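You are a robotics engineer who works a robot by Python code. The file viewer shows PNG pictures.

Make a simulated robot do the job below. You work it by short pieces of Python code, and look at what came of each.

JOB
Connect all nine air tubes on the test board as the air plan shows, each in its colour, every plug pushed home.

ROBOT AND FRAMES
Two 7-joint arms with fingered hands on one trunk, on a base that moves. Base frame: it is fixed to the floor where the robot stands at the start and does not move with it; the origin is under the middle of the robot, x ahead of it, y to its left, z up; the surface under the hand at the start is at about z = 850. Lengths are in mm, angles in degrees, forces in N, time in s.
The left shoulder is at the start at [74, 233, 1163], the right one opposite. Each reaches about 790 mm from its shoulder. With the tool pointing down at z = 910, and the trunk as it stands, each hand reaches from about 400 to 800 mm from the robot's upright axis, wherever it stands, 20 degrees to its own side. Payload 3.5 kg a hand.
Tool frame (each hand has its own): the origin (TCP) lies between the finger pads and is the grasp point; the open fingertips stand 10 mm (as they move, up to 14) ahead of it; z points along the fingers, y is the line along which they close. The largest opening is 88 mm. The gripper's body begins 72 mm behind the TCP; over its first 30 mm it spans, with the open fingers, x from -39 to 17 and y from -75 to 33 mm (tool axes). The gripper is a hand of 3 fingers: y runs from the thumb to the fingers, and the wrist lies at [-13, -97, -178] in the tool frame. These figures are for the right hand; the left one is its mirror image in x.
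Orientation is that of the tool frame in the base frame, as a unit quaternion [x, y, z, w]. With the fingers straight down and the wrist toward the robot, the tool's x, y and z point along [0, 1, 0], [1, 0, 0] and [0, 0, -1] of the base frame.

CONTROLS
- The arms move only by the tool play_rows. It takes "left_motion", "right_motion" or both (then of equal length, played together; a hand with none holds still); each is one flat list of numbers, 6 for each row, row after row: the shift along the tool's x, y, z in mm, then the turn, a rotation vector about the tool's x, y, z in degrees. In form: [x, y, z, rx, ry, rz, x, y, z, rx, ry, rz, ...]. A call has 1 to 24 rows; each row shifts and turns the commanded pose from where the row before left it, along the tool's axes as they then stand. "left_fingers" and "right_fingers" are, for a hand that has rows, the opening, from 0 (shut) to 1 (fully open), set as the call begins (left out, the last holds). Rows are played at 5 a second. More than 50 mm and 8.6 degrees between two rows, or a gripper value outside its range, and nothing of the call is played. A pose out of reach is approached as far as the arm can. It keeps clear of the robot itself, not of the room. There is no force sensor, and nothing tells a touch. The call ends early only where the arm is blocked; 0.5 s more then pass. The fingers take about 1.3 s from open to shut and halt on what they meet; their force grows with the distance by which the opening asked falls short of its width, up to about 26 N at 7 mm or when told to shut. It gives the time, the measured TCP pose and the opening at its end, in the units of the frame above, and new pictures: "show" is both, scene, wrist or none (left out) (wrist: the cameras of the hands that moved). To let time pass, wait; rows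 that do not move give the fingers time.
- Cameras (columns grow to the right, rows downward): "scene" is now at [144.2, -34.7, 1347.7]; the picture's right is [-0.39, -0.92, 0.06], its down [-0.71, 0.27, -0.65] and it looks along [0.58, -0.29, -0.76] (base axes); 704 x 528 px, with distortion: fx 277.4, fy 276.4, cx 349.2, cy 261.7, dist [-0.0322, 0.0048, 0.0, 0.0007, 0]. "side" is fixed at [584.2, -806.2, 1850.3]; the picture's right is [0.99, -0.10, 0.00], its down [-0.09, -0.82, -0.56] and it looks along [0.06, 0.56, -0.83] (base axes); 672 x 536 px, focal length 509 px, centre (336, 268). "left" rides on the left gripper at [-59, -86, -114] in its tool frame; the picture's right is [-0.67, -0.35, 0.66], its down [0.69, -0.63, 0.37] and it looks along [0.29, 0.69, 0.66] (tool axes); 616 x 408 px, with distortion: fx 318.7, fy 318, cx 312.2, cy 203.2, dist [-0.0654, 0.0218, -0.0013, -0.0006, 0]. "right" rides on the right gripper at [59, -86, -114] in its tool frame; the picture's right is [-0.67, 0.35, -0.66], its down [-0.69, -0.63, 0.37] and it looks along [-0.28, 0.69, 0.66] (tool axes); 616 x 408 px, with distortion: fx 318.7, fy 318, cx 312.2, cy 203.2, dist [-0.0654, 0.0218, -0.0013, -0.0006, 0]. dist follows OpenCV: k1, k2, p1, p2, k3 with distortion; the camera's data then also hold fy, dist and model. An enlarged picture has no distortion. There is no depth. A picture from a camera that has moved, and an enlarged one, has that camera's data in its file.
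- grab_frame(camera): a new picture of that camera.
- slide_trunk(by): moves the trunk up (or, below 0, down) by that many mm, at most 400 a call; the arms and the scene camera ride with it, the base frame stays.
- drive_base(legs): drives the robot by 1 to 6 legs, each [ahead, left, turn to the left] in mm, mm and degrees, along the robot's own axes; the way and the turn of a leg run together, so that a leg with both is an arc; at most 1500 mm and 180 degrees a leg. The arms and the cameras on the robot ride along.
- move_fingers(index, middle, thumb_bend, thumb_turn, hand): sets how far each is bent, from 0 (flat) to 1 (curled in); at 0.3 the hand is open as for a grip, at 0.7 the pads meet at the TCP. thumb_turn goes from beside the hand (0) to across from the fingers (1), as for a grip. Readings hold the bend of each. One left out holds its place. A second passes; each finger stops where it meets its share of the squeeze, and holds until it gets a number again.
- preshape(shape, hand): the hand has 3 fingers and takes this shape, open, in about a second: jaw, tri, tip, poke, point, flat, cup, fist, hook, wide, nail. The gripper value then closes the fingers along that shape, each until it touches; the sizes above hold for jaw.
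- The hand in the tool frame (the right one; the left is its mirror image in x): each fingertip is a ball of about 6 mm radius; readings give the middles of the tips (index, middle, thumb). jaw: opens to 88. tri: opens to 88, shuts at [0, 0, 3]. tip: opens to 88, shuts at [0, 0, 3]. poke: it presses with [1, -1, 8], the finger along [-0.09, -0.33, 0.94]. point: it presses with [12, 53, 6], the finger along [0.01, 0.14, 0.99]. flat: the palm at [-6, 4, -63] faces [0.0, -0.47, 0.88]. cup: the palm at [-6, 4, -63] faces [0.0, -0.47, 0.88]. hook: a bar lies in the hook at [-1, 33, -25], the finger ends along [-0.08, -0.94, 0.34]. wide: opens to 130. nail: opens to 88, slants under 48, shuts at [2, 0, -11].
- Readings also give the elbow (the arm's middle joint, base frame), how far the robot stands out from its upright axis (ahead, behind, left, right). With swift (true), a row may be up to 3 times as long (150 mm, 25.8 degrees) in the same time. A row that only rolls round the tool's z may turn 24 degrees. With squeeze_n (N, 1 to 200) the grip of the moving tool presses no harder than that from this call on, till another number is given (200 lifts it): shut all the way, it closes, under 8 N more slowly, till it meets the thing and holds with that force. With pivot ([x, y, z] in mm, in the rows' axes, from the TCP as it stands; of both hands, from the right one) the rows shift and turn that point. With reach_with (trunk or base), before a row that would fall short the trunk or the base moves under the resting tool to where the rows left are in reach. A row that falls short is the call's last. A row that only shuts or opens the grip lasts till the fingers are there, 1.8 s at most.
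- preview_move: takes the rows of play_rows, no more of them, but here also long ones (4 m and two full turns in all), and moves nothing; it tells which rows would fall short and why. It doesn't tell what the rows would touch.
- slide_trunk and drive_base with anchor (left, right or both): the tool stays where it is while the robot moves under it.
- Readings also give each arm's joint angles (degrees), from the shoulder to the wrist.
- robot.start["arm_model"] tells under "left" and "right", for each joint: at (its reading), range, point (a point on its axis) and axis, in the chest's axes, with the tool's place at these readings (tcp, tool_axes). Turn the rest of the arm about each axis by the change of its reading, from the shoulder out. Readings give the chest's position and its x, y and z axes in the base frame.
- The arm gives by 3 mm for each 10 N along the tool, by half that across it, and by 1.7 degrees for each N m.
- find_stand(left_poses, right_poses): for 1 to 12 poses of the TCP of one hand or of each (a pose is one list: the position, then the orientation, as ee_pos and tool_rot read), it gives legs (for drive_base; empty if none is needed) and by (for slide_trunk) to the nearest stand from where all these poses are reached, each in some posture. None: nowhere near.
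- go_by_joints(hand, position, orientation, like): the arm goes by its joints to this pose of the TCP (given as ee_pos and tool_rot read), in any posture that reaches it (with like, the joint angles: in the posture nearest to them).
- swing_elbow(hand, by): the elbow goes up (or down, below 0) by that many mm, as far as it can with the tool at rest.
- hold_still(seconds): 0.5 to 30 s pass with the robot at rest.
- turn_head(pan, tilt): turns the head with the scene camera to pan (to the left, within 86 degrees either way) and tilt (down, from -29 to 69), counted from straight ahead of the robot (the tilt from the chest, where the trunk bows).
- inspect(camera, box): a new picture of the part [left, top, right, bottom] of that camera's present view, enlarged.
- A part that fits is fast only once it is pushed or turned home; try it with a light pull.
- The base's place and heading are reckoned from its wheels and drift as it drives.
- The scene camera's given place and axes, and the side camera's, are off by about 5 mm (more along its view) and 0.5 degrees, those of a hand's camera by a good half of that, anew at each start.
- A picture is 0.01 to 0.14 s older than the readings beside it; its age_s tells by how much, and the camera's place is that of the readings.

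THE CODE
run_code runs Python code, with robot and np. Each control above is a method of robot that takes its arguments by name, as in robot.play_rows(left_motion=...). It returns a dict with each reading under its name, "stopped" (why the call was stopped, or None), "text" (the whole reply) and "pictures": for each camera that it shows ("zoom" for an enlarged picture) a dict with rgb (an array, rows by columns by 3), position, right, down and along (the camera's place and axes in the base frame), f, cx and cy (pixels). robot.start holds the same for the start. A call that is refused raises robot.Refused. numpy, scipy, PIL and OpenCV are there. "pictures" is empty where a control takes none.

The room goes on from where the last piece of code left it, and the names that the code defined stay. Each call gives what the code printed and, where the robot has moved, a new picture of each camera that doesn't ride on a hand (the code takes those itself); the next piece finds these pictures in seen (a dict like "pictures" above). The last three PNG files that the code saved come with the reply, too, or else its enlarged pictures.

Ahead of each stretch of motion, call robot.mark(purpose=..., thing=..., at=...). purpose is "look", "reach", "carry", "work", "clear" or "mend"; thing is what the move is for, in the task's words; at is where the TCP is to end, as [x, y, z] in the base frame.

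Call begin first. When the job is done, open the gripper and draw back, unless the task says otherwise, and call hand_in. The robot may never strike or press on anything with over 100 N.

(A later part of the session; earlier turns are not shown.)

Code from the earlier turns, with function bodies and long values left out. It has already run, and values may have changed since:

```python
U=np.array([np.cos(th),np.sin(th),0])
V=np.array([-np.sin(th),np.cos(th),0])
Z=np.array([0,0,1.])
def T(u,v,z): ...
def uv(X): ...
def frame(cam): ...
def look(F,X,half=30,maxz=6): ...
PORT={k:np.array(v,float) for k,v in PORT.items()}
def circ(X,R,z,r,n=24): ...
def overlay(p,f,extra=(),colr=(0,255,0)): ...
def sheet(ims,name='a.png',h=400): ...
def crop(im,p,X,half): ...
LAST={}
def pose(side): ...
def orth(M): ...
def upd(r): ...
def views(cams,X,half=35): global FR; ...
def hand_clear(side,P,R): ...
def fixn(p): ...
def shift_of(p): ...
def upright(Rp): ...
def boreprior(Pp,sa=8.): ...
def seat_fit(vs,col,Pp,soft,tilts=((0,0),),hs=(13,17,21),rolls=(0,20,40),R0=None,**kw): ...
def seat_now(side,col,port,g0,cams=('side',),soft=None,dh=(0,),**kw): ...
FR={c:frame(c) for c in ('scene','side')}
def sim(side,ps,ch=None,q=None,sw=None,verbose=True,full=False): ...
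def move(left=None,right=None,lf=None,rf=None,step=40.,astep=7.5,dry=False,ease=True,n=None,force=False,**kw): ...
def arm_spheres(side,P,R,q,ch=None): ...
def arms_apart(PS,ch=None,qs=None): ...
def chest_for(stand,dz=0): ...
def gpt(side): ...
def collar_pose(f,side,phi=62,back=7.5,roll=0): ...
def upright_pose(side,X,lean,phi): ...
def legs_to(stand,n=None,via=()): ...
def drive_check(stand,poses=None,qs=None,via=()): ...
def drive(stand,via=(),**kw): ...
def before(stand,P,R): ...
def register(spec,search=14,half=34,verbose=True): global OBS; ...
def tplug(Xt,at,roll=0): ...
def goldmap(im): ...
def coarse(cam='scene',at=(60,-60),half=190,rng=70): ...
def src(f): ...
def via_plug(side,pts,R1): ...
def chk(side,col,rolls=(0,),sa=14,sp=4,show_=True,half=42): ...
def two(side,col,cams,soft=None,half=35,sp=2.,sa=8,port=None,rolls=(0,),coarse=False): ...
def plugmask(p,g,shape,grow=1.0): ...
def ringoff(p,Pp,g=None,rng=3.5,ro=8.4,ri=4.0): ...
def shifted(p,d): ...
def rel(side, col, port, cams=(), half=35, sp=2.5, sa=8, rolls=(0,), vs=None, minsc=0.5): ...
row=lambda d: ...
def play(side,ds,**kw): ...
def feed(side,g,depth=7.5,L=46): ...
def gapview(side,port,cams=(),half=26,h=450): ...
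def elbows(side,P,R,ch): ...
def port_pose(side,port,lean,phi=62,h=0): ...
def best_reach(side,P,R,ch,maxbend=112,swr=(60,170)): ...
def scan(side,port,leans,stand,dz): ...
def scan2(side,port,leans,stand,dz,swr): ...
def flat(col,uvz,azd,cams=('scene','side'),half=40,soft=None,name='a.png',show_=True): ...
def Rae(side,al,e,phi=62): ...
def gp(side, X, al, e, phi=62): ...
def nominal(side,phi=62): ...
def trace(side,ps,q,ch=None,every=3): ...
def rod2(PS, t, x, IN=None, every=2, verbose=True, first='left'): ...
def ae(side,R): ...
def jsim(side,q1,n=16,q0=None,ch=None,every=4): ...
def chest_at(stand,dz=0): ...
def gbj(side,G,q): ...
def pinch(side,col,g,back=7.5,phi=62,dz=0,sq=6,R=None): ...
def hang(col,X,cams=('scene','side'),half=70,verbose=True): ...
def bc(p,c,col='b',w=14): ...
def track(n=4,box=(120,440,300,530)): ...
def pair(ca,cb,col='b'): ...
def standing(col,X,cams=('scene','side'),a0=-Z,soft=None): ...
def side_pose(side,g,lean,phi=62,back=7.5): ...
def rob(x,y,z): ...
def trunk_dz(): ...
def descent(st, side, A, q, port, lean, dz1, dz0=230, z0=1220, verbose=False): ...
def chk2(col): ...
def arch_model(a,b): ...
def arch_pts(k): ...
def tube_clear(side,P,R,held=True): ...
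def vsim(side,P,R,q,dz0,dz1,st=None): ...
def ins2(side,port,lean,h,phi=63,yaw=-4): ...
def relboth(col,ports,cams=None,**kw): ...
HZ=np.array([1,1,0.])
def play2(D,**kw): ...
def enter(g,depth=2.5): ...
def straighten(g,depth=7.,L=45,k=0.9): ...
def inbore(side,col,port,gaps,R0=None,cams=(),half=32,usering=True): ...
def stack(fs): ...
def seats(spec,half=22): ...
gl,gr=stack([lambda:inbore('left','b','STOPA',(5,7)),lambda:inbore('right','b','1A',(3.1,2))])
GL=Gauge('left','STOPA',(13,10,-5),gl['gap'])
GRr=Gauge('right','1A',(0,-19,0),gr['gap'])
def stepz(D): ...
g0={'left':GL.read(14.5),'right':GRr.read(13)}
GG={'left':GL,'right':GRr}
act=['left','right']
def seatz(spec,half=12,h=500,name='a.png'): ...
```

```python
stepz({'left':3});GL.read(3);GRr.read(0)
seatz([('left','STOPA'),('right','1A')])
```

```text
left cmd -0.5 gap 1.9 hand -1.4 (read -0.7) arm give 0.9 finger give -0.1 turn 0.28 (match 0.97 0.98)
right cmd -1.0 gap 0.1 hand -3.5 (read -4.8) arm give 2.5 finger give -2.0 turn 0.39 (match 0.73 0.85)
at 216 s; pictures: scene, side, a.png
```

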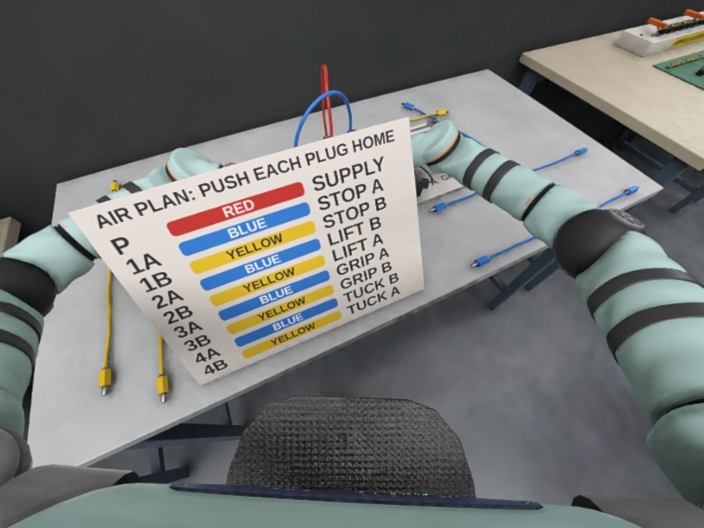

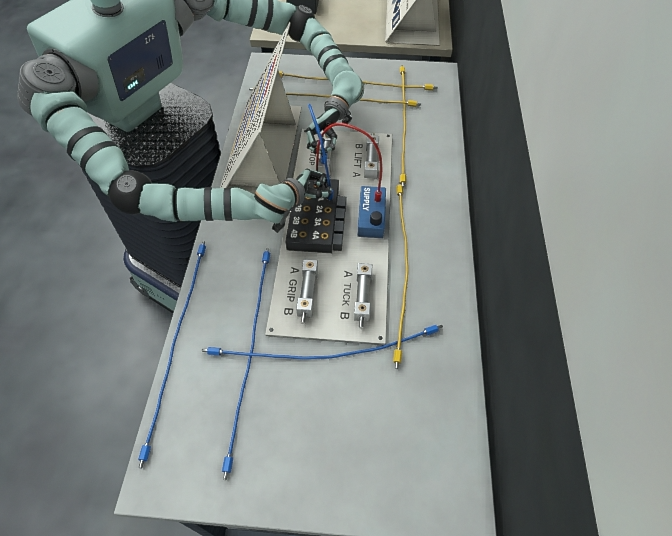

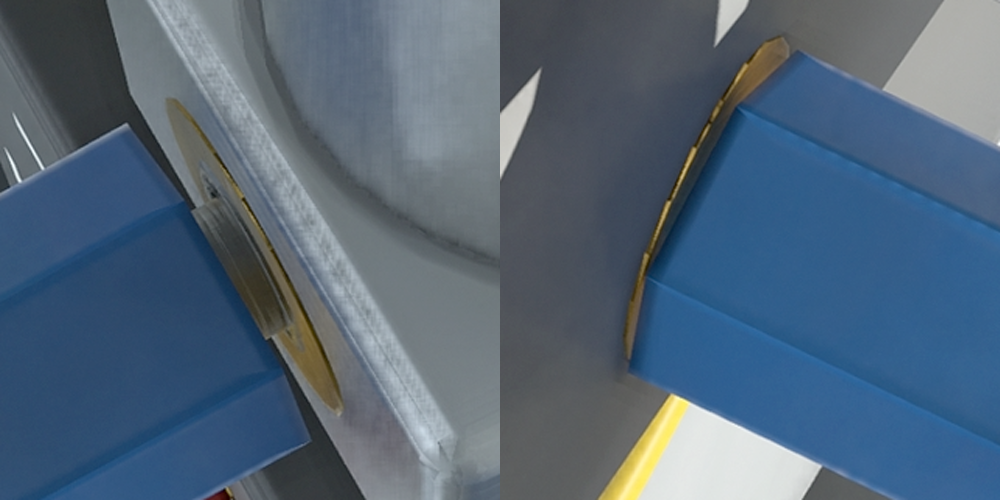

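```python
robot.mark(purpose='mend',thing='blue plugs lifted clear of 1A and STOP A',at=[float(v) for v in pose('right')[0]+Z*19])
play2({'left':[Z*3,Z*4,Z*4,Z*3],'right':[Z*3,Z*4,Z*4,Z*4]})
gg=relboth('b',{'left':'STOPA','right':'1A'},cams={'left':[],'right':['side']},sp=3)
```

```text
t 217.7 left asked [ 0.  0. 14.] went [-0.5  1.6 14.6] [[-3.0, 3.7, -9.9], [1.9, -9.0, -11.3]]
t 217.7 right asked [ 0.  0. 15.] went [-0.3 -1.5 20.7] [[4.4, 2.8, -9.8], [-1.6, -9.9, -10.6]]
left STOPA
  ring left (array([0.67, 0.29]), 0.9)
 [  3.55 184.87 927.34] a [0.14, 0.048, -0.989] tip [  7.38 186.18 900.24] inl 0.85 n 40 sc 16.0 sd [0.45 0.89 0.07] [1.27 0.27 0.82] off [[0.0, 0.0]]
  centre [-19.16  -8.45   0.97] phi 69.0 yaw -12.3 off-flat -3 tips in plug [[-8.9, 1.0, -21.1], [2.3, -6.5, -23.4]] inl 0.85 n 40
tip - port [7.38 2.18 6.76] gap 21.0 reading error [-0.49  0.29  0.46]
right 1A
  ring right (array([ 0.88, -0.66]), 0.93)
  ring side (array([-0.17,  0.17]), 0.96)
 [ 29.58  55.99 927.62] a [0.059, -0.173, -0.983] tip [ 31.2   51.25 900.69] inl 0.83 n 64 sc 17.8 sd [0.31 0.26 0.06] [0.4  0.72 0.91] off [[0.0, 0.0], [0.0, 0.0]]
  centre [18.52 -8.44  4.85] phi 62.0 yaw -14.4 off-flat -8 tips in plug [[2.2, -8.5, -21.5], [-8.7, 0.1, -23.9]] inl 0.83 n 64
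tip - port [ 5.2  -8.75  5.21] gap 19.4 reading error [ 0.81 -0.51 -0.54]
at 218 s; pictures: scene, side, a.png
```

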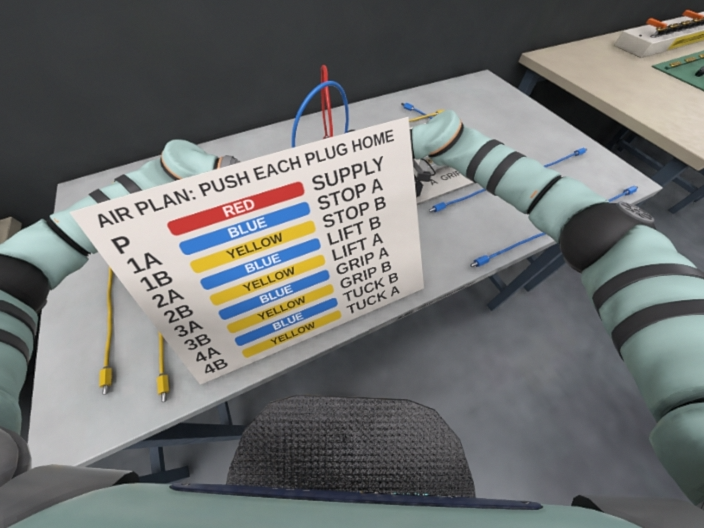

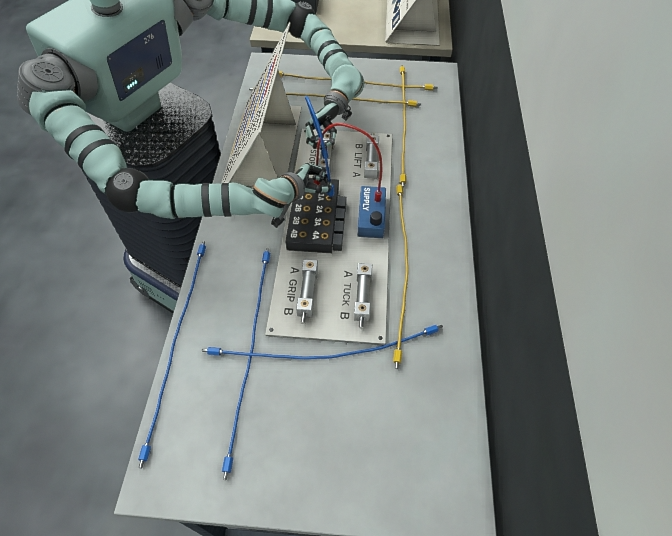

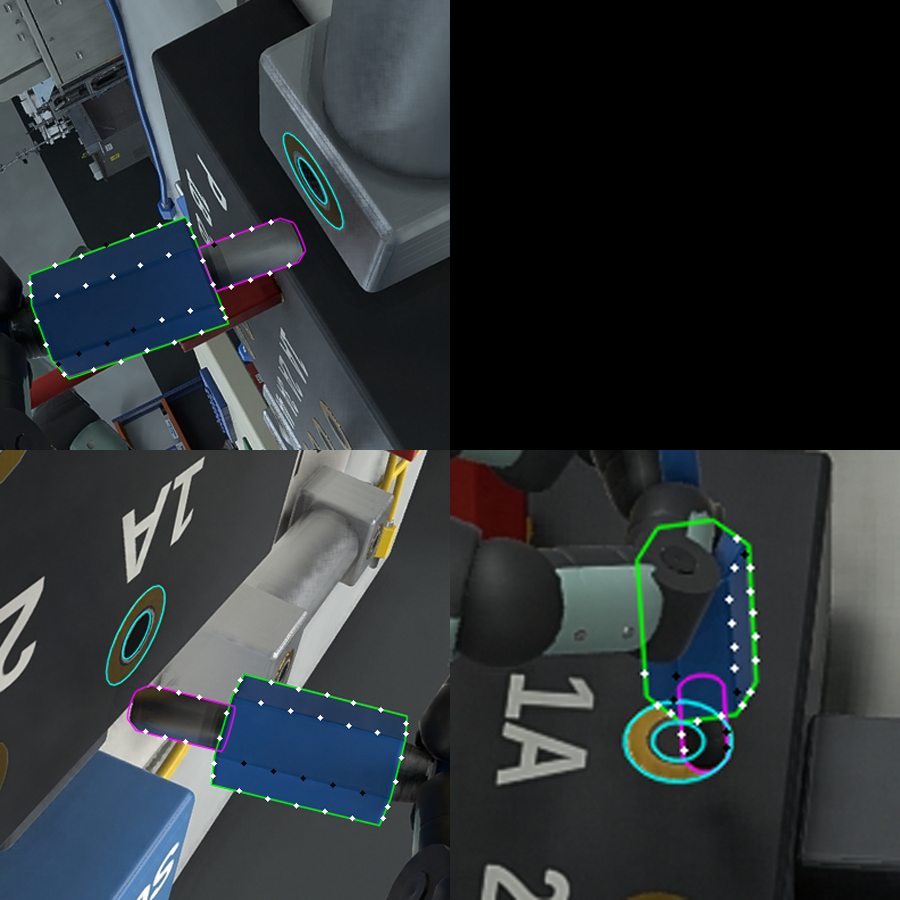

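```python
def truez(p,Pp,g):
    o=ringoff(p,Pp,g,rng=3);d=shifted(p,o[0])['position']-p['position'];return p['tool'][0][2]+d[2],round(float(o[1]),2)
for s_,G_,port,g_,cm in (('left',GL,'STOPA',gl,13.5),('right',GRr,'1A',gr,14)):
    Pp=T(*PORT[port]);g0_=dict(X=Pp+Z*(13+G_.gap0),R=upright(gg[s_]['R']))
    z0=truez(G_.p,Pp,g0_);p=look(frame(s_),Pp+Z*12,36);z1=truez(p,Pp,gg[s_]);print(s_,z0,z1,'true travel %.1f commanded %.1f'%(z1[0]-z0[0],cm),'raw',G_.P0[0][2],pose(s_)[0][2])
sim('left',[pose('left')]);print(hand_clear('left',pose('left')[0]-Z*22,pose('left')[1]),uv(FR['left']['position']) if 'left' in FR else uv(frame('left')['position']))
```

```text
left (np.float64(930.4259296026785), 0.85) (np.float64(946.0766887051129), 0.9) true travel 15.7 commanded 13.5 raw 931.7 945.6
right (np.float64(931.1984334870904), 0.82) (np.float64(946.84513696706), 0.93) true travel 15.6 commanded 14.0 raw 931.5 947.4
sim left rows 1 stand 60 table 57 board 40 lim 59 body 278 err 0.1 dq 2 (part 0) q [ 53.  55. -46.  85. -54.  61.   8.] sw 75
board 23 (part 14) stand 63 [ 42.06 323.35 925.12]
at 218 s; pictures: 754_zoom.png, 756_zoom.png
```

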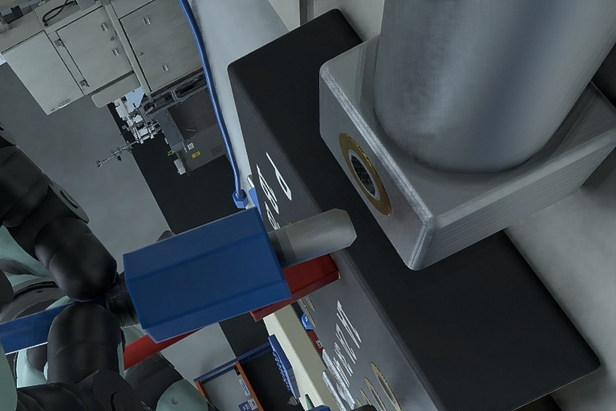

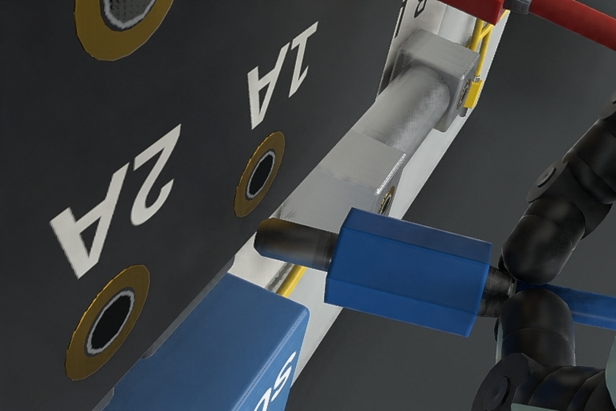

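```python
robot.mark(purpose='work',thing='blue plugs into 1A and STOP A',at=[float(v) for v in pose('right')[0]-Z*19])
play2({s_:[(-g_['d']*HZ-Z*(g_['d'][2]-2.5))/2]*2 for s_,g_ in gg.items()})
gg=relboth('b',{'left':'STOPA','right':'1A'},cams={'left':[],'right':['side']},sp=3)
```

```text
t 218.6 left asked [-7.4 -2.2 -4.3] went [-9.6 -2.2 -2.2] [[-3.1, 3.6, -8.7], [1.9, -9.0, -11.3]]
t 218.6 right asked [-5.2  8.8 -2.7] went [-4.9 10.  -4.4] [[4.4, 2.8, -9.8], [-1.6, -9.9, -10.6]]
left STOPA
  ring left (array([-2.  , -0.88]), 0.91)
 [ -4.03 182.76 922.79] a [0.156, 0.104, -0.982] tip [  0.25 185.61 895.88] inl 0.77 n 43 sc 13.9 sd [0.48 0.94 0.08] [1.28 0.32 0.86] off [[0.0, 0.0]]
  centre [-20.07  -8.87   0.02] phi 71.9 yaw -14.2 off-flat -10 tips in plug [[-7.8, 2.0, -21.3], [2.6, -6.8, -23.6]] inl 0.77 n 43
tip - port [0.25 1.61 2.4 ] gap 16.5 reading error [ 1.47 -0.87 -1.36]
right 1A
  ring right (array([-0.38, -1.67]), 0.91)
  ring side (array([0.07, 0.17]), 0.94)
 [ 24.45  65.52 924.76] a [0.059, -0.167, -0.984] tip [ 26.06  60.94 897.8 ] inl 0.89 n 64 sc 20.5 sd [0.3  0.26 0.07] [0.38 0.72 0.78] off [[0.0, 0.0], [-0.1, -0.0]]
  centre [18.84 -8.58  4.23] phi 61.9 yaw -14.2 off-flat -10 tips in plug [[2.5, -8.0, -21.5], [-8.1, 0.8, -23.9]] inl 0.89 n 64
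tip - port [0.06 0.94 2.32] gap 16.5 reading error [ 1.17 -0.73  1.01]
at 219 s; pictures: scene, side, a.png
```

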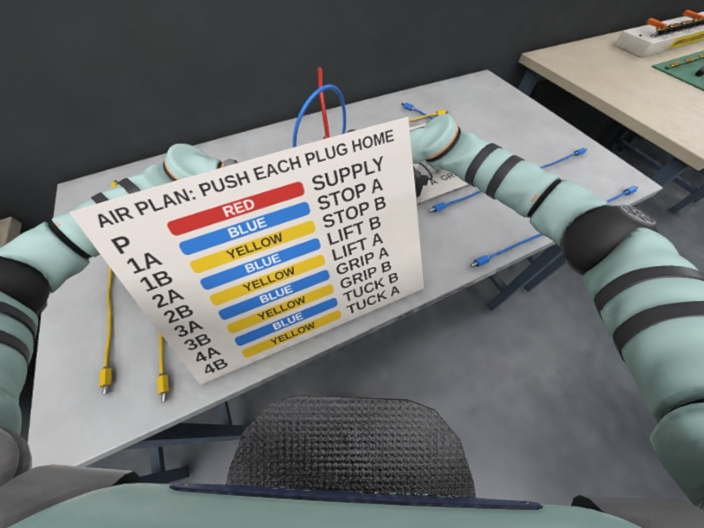

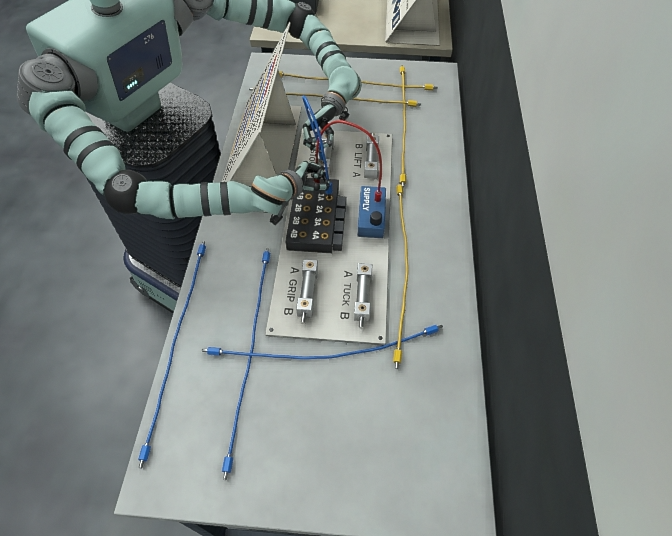

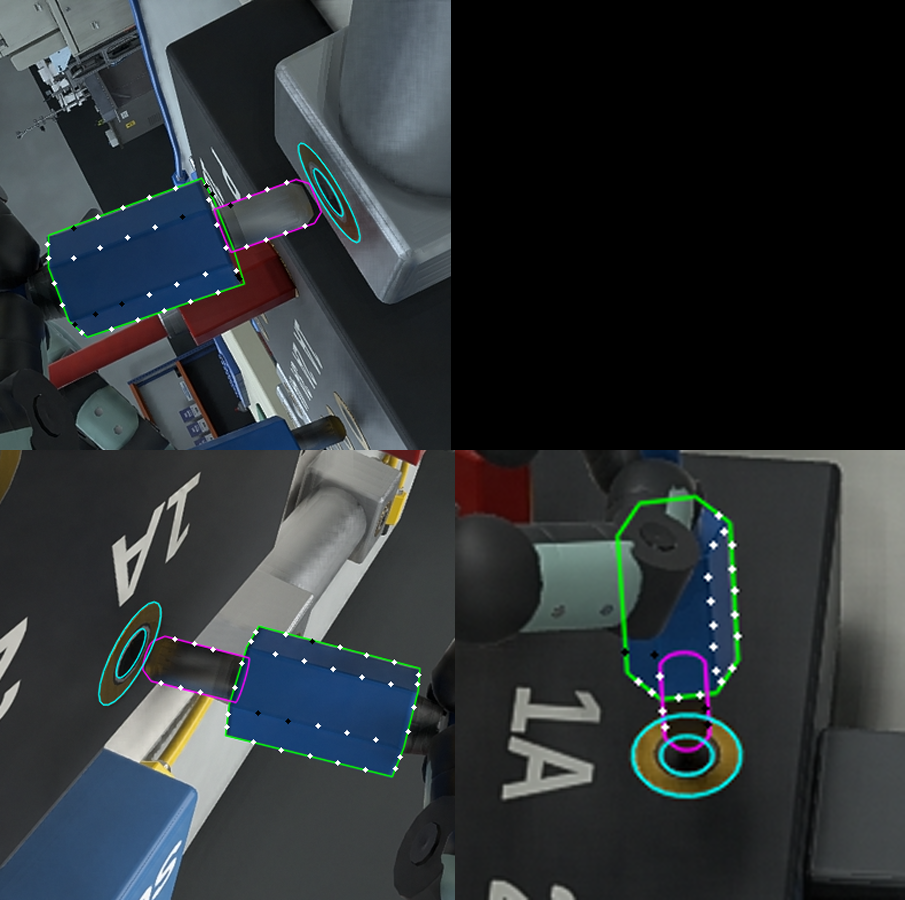

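```python
gg['left']['d']=gg['left']['d']-V*0.7
play2({s_:enter(g_) for s_,g_ in gg.items()})
gg=relboth('b',{'left':'STOPA','right':'1A'},cams={'left':[],'right':['side']},sp=3)
```

```text
t 220.2 left asked [-0.3 -0.9 -4.9] went [-0.3 -2.2 -3.3] [[-2.9, 3.8, -9.1], [2.2, -8.7, -12.2]]
t 220.2 right asked [-0.1 -0.9 -4.8] went [-0.2 -1.7 -3.5] [[4.6, 2.9, -9.0], [-1.6, -9.9, -10.6]]
left STOPA
  ring left (array([-1.55, -0.27]), 0.93)
 [ -5.21 179.82 920.05] a [0.153, 0.067, -0.986] tip [ -1.   181.65 893.04] inl 0.88 n 40 sc 13.8 sd [0.54 1.04 0.07] [1.45 0.31 0.9 ] off [[0.0, 0.0]]
  centre [-19.36  -8.25   0.75] phi 70.0 yaw -13.3 off-flat -11 tips in plug [[-8.1, 1.4, -21.1], [2.2, -7.4, -23.9]] inl 0.88 n 40
tip - port [-1.   -2.35 -0.44] gap 13.8 reading error [ 0.81 -0.53 -1.24]
right 1A
  ring right (array([ 0.33, -1.05]), 0.94)
  ring side (array([0.12, 0.22]), 0.96)
 [ 24.21  64.61 920.76] a [0.069, -0.148, -0.987] tip [ 26.09  60.55 893.73] inl 0.84 n 63 sc 20.4 sd [0.3  0.26 0.07] [0.36 0.71 0.82] off [[0.0, 0.0], [-0.0, 0.0]]
  centre [18.38 -8.    4.36] phi 61.1 yaw -13.2 off-flat -9 tips in plug [[2.7, -7.7, -20.5], [-8.2, 1.1, -23.6]] inl 0.84 n 63
tip - port [ 0.09  0.55 -1.75] gap 12.5 reading error [ 0.93 -0.58  0.11]
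at 220 s; pictures: scene, side, a.png
```

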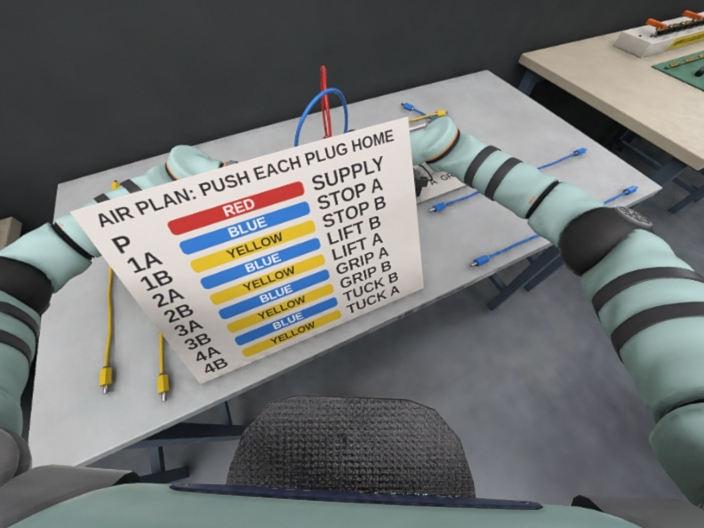

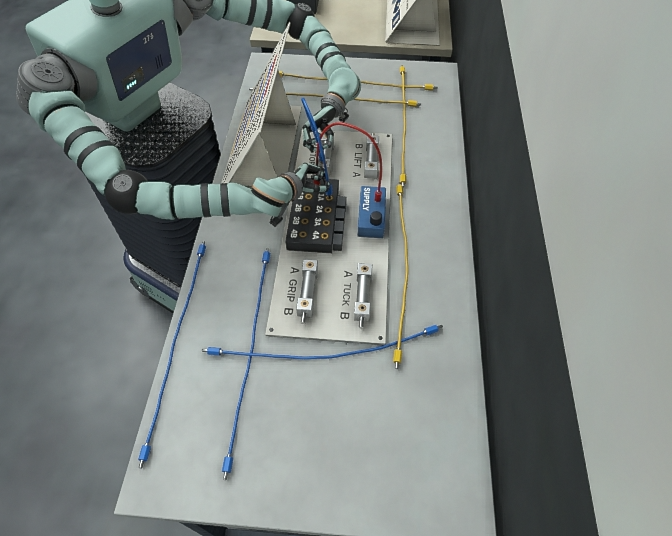

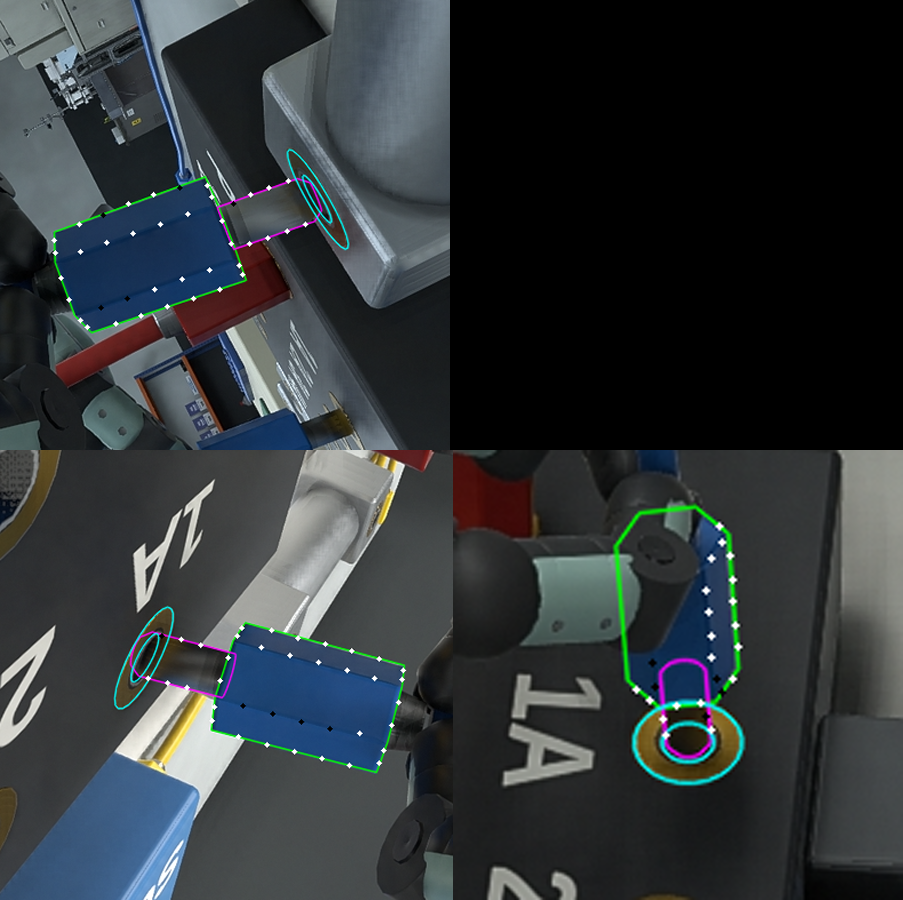

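```python
Pp=T(*PORT['STOPA']);vs=views(['left','side'],Pp+Z*6,18);g_=gg['left']
ims=[]
for p in vs:
    o=ringoff(p,Pp,g_);print(o);q=shifted(p,o[0]);im=(255*(np.asarray(p['rgb'])/255.)**0.7).astype(np.uint8);ims+=[crop(im,p,Pp+Z*6,18),crop(overlay(dict(q,rgb=im),g_,[circ(Pp,np.eye(3),0,8.4),circ(Pp,np.eye(3),0,4)]),p,Pp+Z*6,18)]
sheet(ims,'a.png',450)
```

```text
(array([-1.55, -0.43]), np.float32(0.8957587))
(array([ 0.12, -0.28]), np.float32(0.6148318))
at 220 s; pictures: a.png
```

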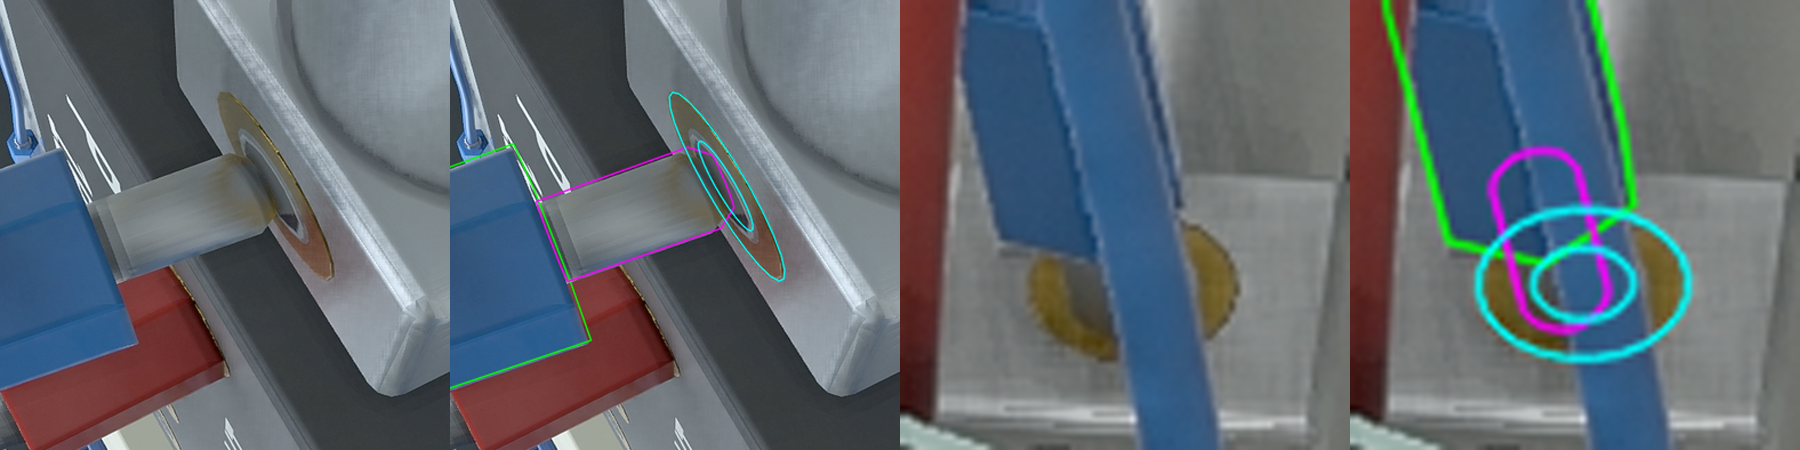

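```python
play2({'left':[Z*2+U*0.5+V*1.2,U*0.5+V*1.2,-Z*2.5]})
g_,_=rel('left','b','STOPA',[],sp=3);gg['left']=g_
```

```text
t 221.3 left asked [ 1.   2.4 -0.5] went [ 1.9  3.3 -0.1] [[-2.9, 3.8, -9.1], [2.2, -8.7, -12.2]]
  ring left (array([-1.05,  0.  ]), 0.93)
 [ -4.42 181.77 920.27] a [0.127, 0.008, -0.992] tip [ -0.93 182.   893.09] inl 0.88 n 40 sc 14.9 sd [0.48 0.9  0.1 ] [1.5  0.29 0.85] off [[0.0, 0.0]]
  centre [-18.94  -7.12   2.03] phi 67.1 yaw -10.8 off-flat -8 tips in plug [[-8.2, 0.7, -20.8], [2.4, -7.6, -24.3]] inl 0.88 n 40
tip - port [-0.93 -2.   -0.39] gap 13.9 reading error [ 0.41 -0.29 -0.92]
at 222 s; pictures: scene, side, a.png
```

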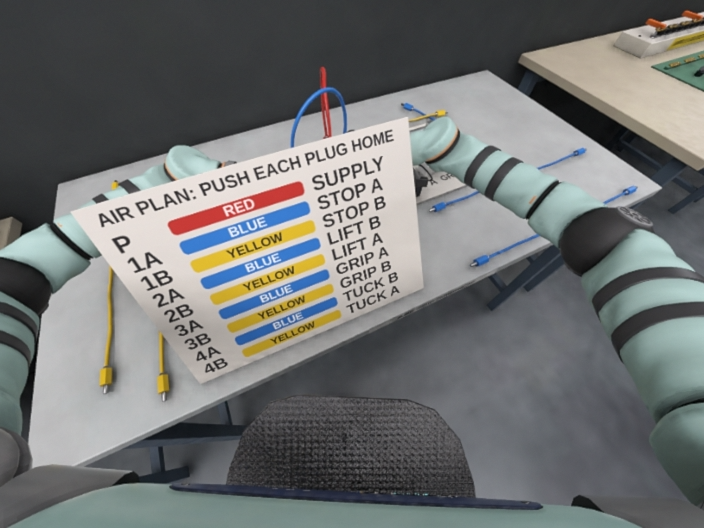

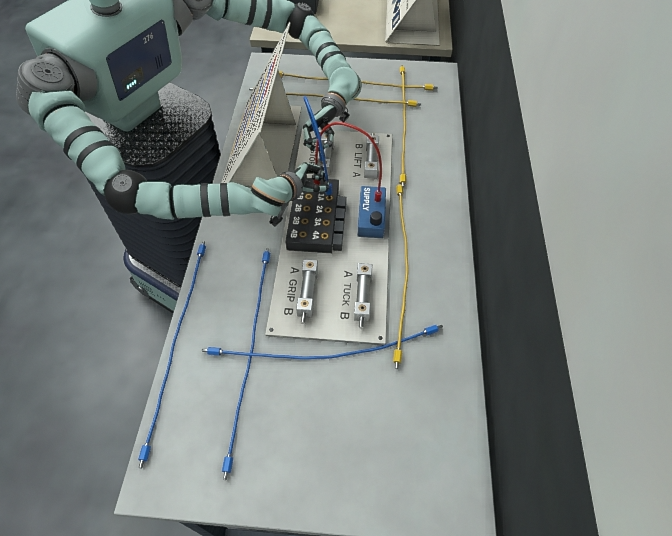

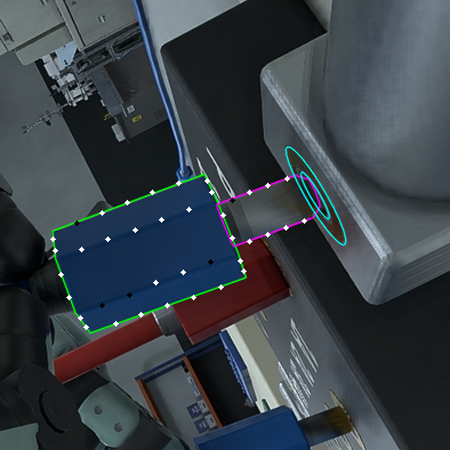

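```python
play2({'left':[Z*4+U*0.5+V*1.5]})
g_,_=rel('left','b','STOPA',[],sp=3);gg['left']=g_
def peek(side,port,g_,cams=('side',),half=18):
    Pp=T(*PORT[port]);vs=views([side]+list(cams),Pp+Z*6,half);ims=[]
    for p in vs:
        o=ringoff(p,Pp,g_);q=shifted(p,o[0]) if o and o[1]>0.5 else p;im=(255*(np.asarray(p['rgb'])/255.)**0.7).astype(np.uint8);ims+=[crop(im,p,Pp+Z*6,half),crop(overlay(dict(q,rgb=im),g_,[circ(Pp,np.eye(3),0,8.4),circ(Pp,np.eye(3),0,4)]),p,Pp+Z*6,half)]
    sheet(ims,'a.png',400)
peek('left','STOPA',g_)
```

```text
t 222.1 left asked [0.5 1.5 4. ] went [0.6 1.1 1.2] [[-2.9, 3.8, -9.1], [3.0, -8.3, -11.7]]
  ring left (array([-1.72, -0.44]), 0.92)
 [ -3.2  183.39 920.68] a [0.124, 0.04, -0.991] tip [  0.2  184.48 893.51] inl 0.72 n 40 sc 12.9 sd [0.52 0.98 0.09] [1.47 0.3  1.  ] off [[0.0, 0.0]]
  centre [-19.56  -7.45   1.47] phi 68.8 yaw -11.3 off-flat -7 tips in plug [[-8.1, 1.1, -21.2], [2.4, -6.8, -25.1]] inl 0.72 n 40
tip - port [0.2  0.48 0.03] gap 14.3 reading error [ 1.01 -0.63 -1.31]
at 222 s; pictures: scene, side, a.png
```

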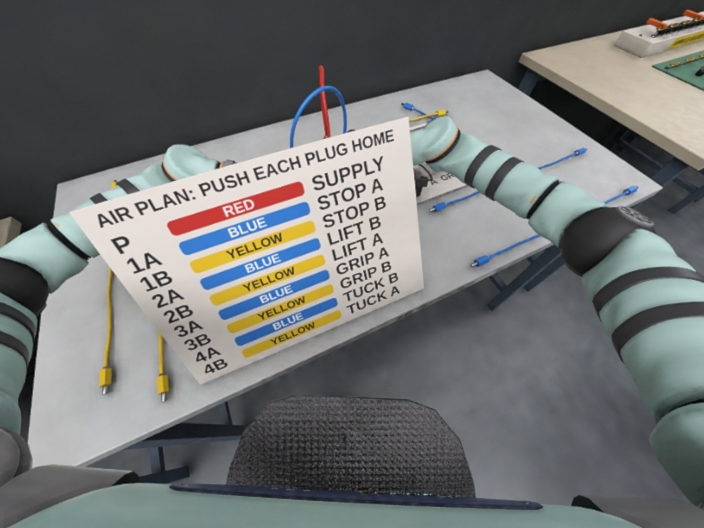

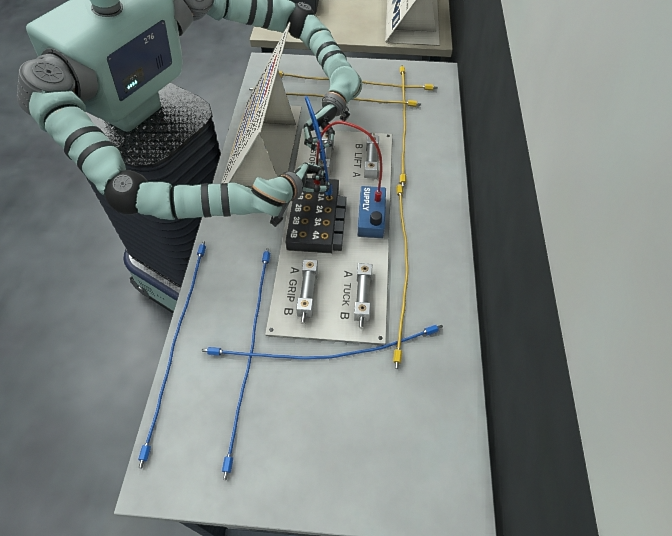

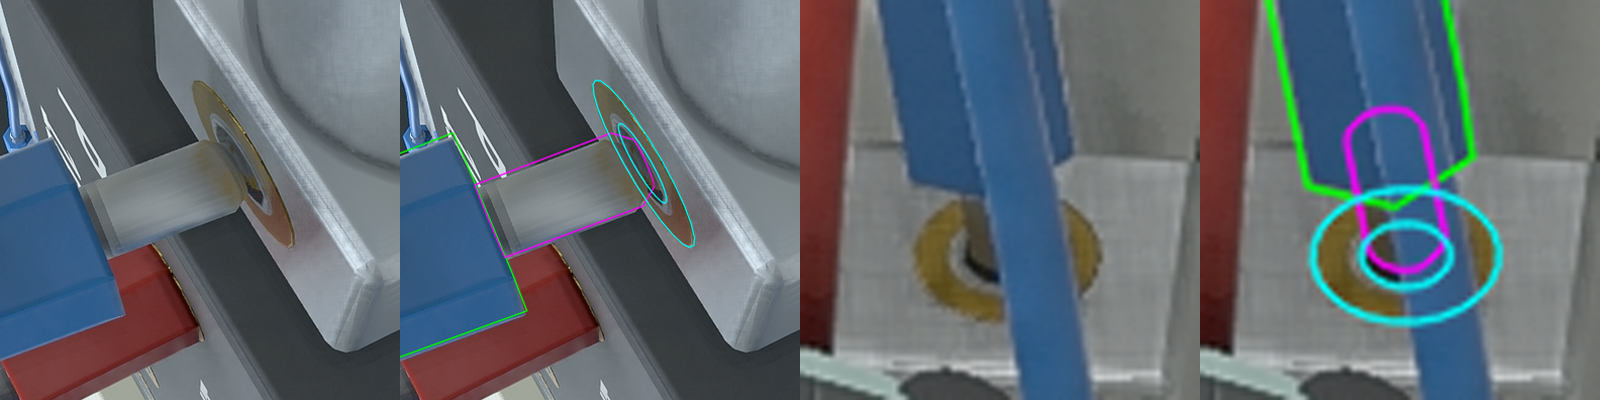

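```python
gl_=dict(gg['left'],d=np.array([0,0,-2.5]));gr_=dict(gg['right'],d=np.array([0,0,-2.5]))
play2({'left':[-Z*2.5-V*0.3]+straighten(gl_,7.,k=1.0),'right':[Z*0]+straighten(gr_,7.,k=1.0)})
gl,gr=stack([lambda:inbore('left','b','STOPA',(7.5,9.5)),lambda:inbore('right','b','1A',(7.5,9.5))])
```

```text
t 223.5 left asked [ 5.6  1.5 -7. ] went [ 5.   1.7 -5.8] [[-2.9, 3.8, -9.1], [2.2, -9.9, -11.3]]
t 223.5 right asked [ 3.1 -6.7 -4.5] went [ 1.5 -5.5 -2.9] [[3.4, 3.6, -8.6], [-1.6, -10.1, -12.1]]
left STOPA gap 9.8 a [0.024, -0.01, -1.0] soft [0.15]  centre [-19.3   -5.63   2.17] phi 67.8 yaw -5.0 off-flat -4 tips in plug [[-8.8, 0.7, -20.2], [3.0, -7.2, -24.5]] inl 0.74 n 38
right 1A gap 9.5 a [0.049, -0.032, -0.998] soft [0.15]  centre [17.66 -6.59  4.94] phi 60.7 yaw -6.4 off-flat 1 tips in plug [[4.3, -8.3, -20.1], [-8.2, -1.3, -24.6]] inl 0.87 n 38
at 224 s; pictures: scene, side, a.png
```

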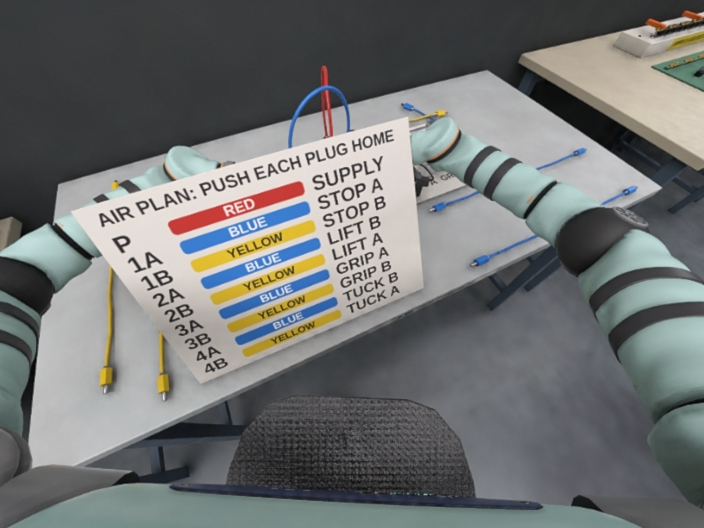

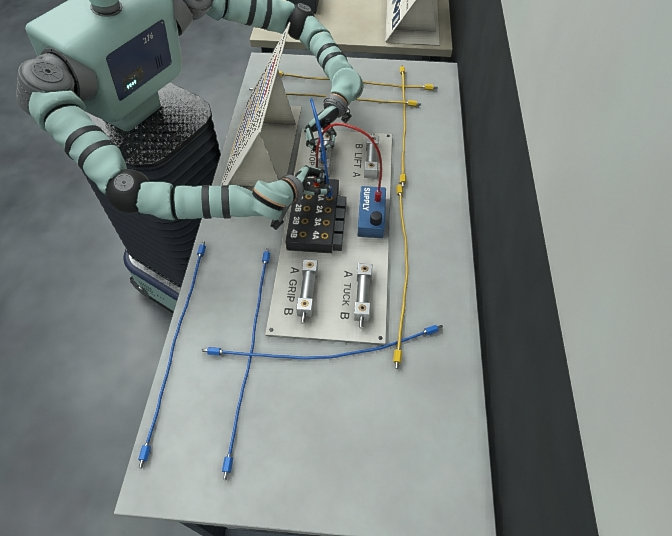

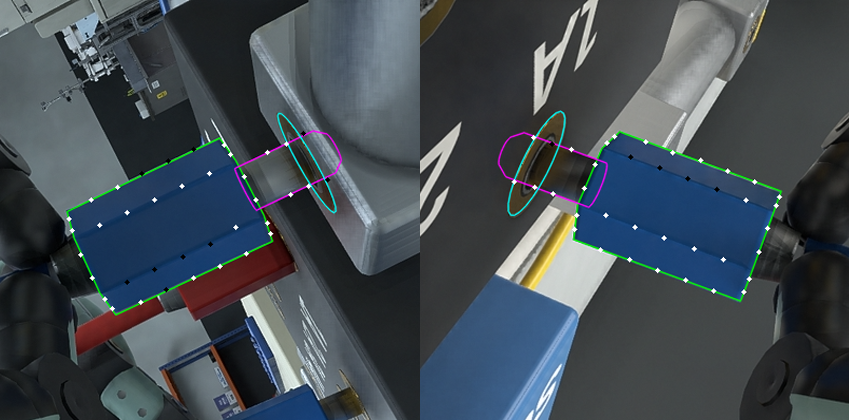

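```python
GL=Gauge('left','STOPA',(12.8,0.5,-0.5),gl['gap']);GRr=Gauge('right','1A',(-21.8,-31.6,0),gr['gap']);GL.pts[0]=GL.Pp+Z*(gl['gap']+24);GRr.pts[0]=GRr.Pp+Z*(gr['gap']+24)
for d in (4,3,3,3,4):
    stepz({'left':-d,'right':-d});GL.read(-d);GRr.read(-d)
seatz([('left','STOPA'),('right','1A')])
```

```text
left cmd -4.0 gap 6.9 hand -3.0 (read -2.5) arm give -1.0 finger give -0.0 turn 0.16 (match 0.96 0.97)
right cmd -4.0 gap 6.5 hand -2.9 (read -2.5) arm give -1.1 finger give -0.0 turn 0.00 (match 0.99 0.92)
left cmd -7.0 gap 6.4 hand -3.8 (read -3.9) arm give -3.2 finger give -0.3 turn 0.27 (match 0.93 0.95)
right cmd -7.0 gap 5.4 hand -4.2 (read -4.2) arm give -2.8 finger give -0.2 turn 0.15 (match 0.98 0.87)
left cmd -10.0 gap 5.4 hand -5.5 (read -6.6) arm give -4.5 finger give -1.0 turn 0.26 (match 0.86 0.90)
right cmd -10.0 gap 4.9 hand -5.8 (read -5.3) arm give -4.2 finger give -1.3 turn 0.30 (match 0.92 0.78)
left cmd -13.0 gap 1.6 hand -9.5 (read -10.2) arm give -3.5 finger give -1.3 turn 0.19 (match 0.80 0.75)
right cmd -13.0 gap -15.1 hand -26.4 (read -10.5) arm give 13.4 finger give -1.8 turn 0.16 (match 0.80 0.44)
left cmd -17.0 gap 1.2 hand -9.9 (read -10.9) arm give -7.1 finger give -1.2 turn 0.27 (match 0.79 0.72)
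right cmd -17.0 gap -18.7 hand -25.4 (read -12.7) arm give 8.4 finger give 2.8 turn 0.41 (match 0.69 0.41)
at 230 s; pictures: scene, side, a.png
```

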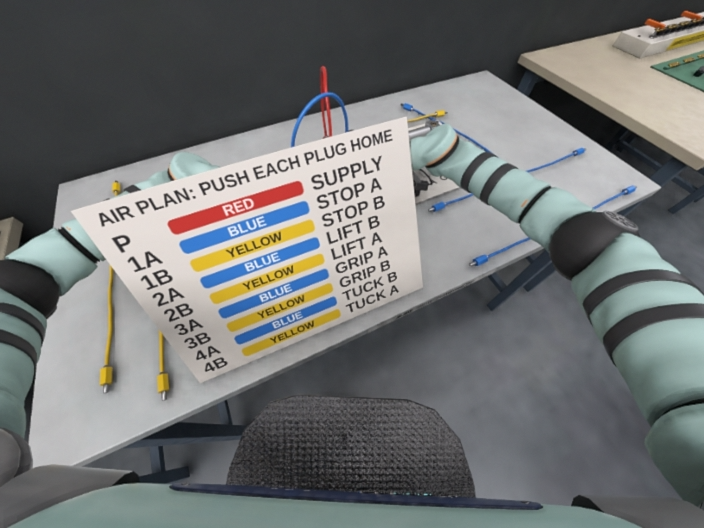

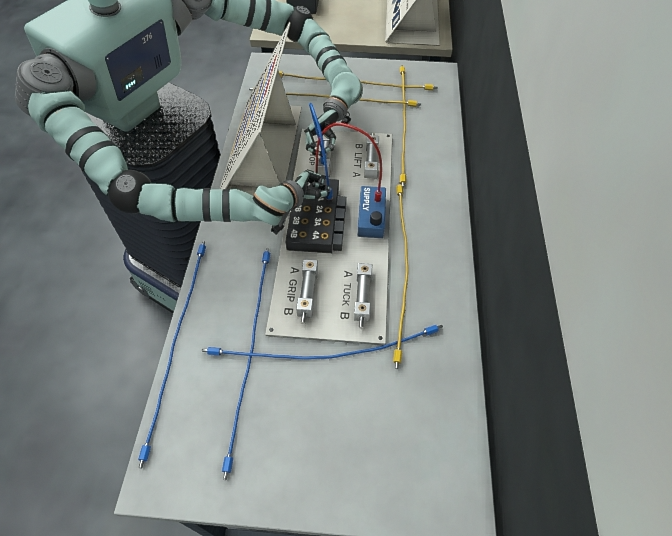

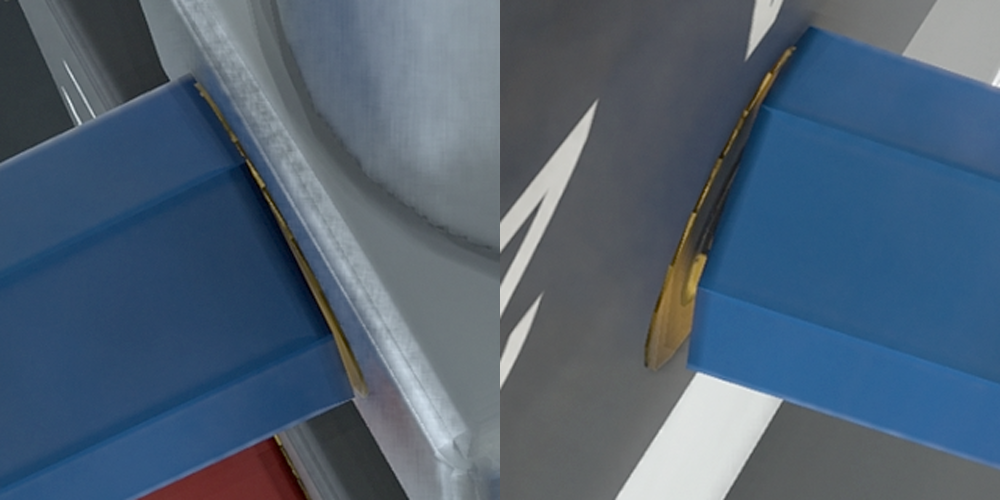

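```python
gl,gr=stack([lambda:inbore('left','b','STOPA',(0,1.5)),lambda:inbore('right','b','1A',(0,1.5))]);print(LAST['left_fingertips'],LAST['right_fingertips'],uv(pose('left')[0]),uv(pose('right')[0]))
```

```text
left STOPA gap 0.8 a [0.034, 0.011, -0.999] soft [0.8]  centre [-17.92  -6.28   0.37] phi 69.0 yaw -5.8 off-flat -8 tips in plug [[-9.6, 1.7, -17.9], [1.7, -7.2, -23.2]] inl 0.79 n 34
right 1A gap 0.4 a [-0.003, -0.151, -0.989] soft [0.8]  centre [14.16 -2.07  4.66] phi 65.6 yaw -12.2 off-flat 14 tips in plug [[-16.7, 9.3, -14.6], [-8.7, 7.0, -23.9]] inl 0.79 n 19
[[-3.8, 4.1, -10.0], [7.0, -1.9, -48.9], [2.5, -9.7, -12.4]] [[5.8, -9.0, -16.8], [-7.1, -2.9, -47.0], [-5.1, -4.4, -13.2]] [ -3.83 176.36 924.5 ] [ 28.24  63.66 923.6 ]
at 234 s; pictures: a.png
```

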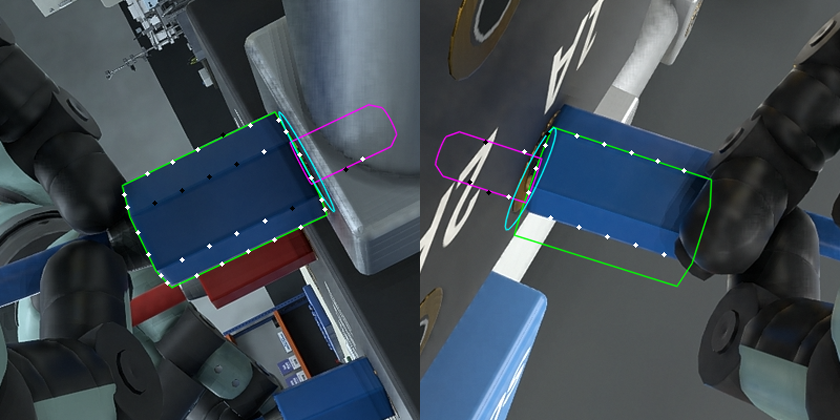

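```python
zr=pose('right')[1][:,2]
play2({'left':[Z*4.5,Z*4.5,Z*0],'right':[Z*4-zr*2,Z*4-zr*5,-zr*8]})
upd(robot.play_rows(right_motion=[0]*6,right_fingers=0.25));print(LAST['right_fingertips'],LAST['right_grip_width'],uv(pose('right')[0]))
seatz([('left','STOPA'),('right','1A'),('side','1A')],half=16)
```

```text
t 237.3 left asked [0. 0. 9.] went [0.5 1.4 0.3] [[-3.8, 4.1, -10.0], [2.1, -9.5, -12.1]]
t 237.3 right asked [-12.9  -3.6  14.7] went [-13.6   0.    8.1] [[6.2, -9.3, -18.6], [-2.2, -0.9, -12.9]]
[[2.7, 16.4, -10.2], [-7.1, -3.6, -41.1], [1.9, -16.7, -12.1]] 21.2 [ 15.1   62.05 932.4 ]
at 239 s; pictures: scene, side, a.png
```

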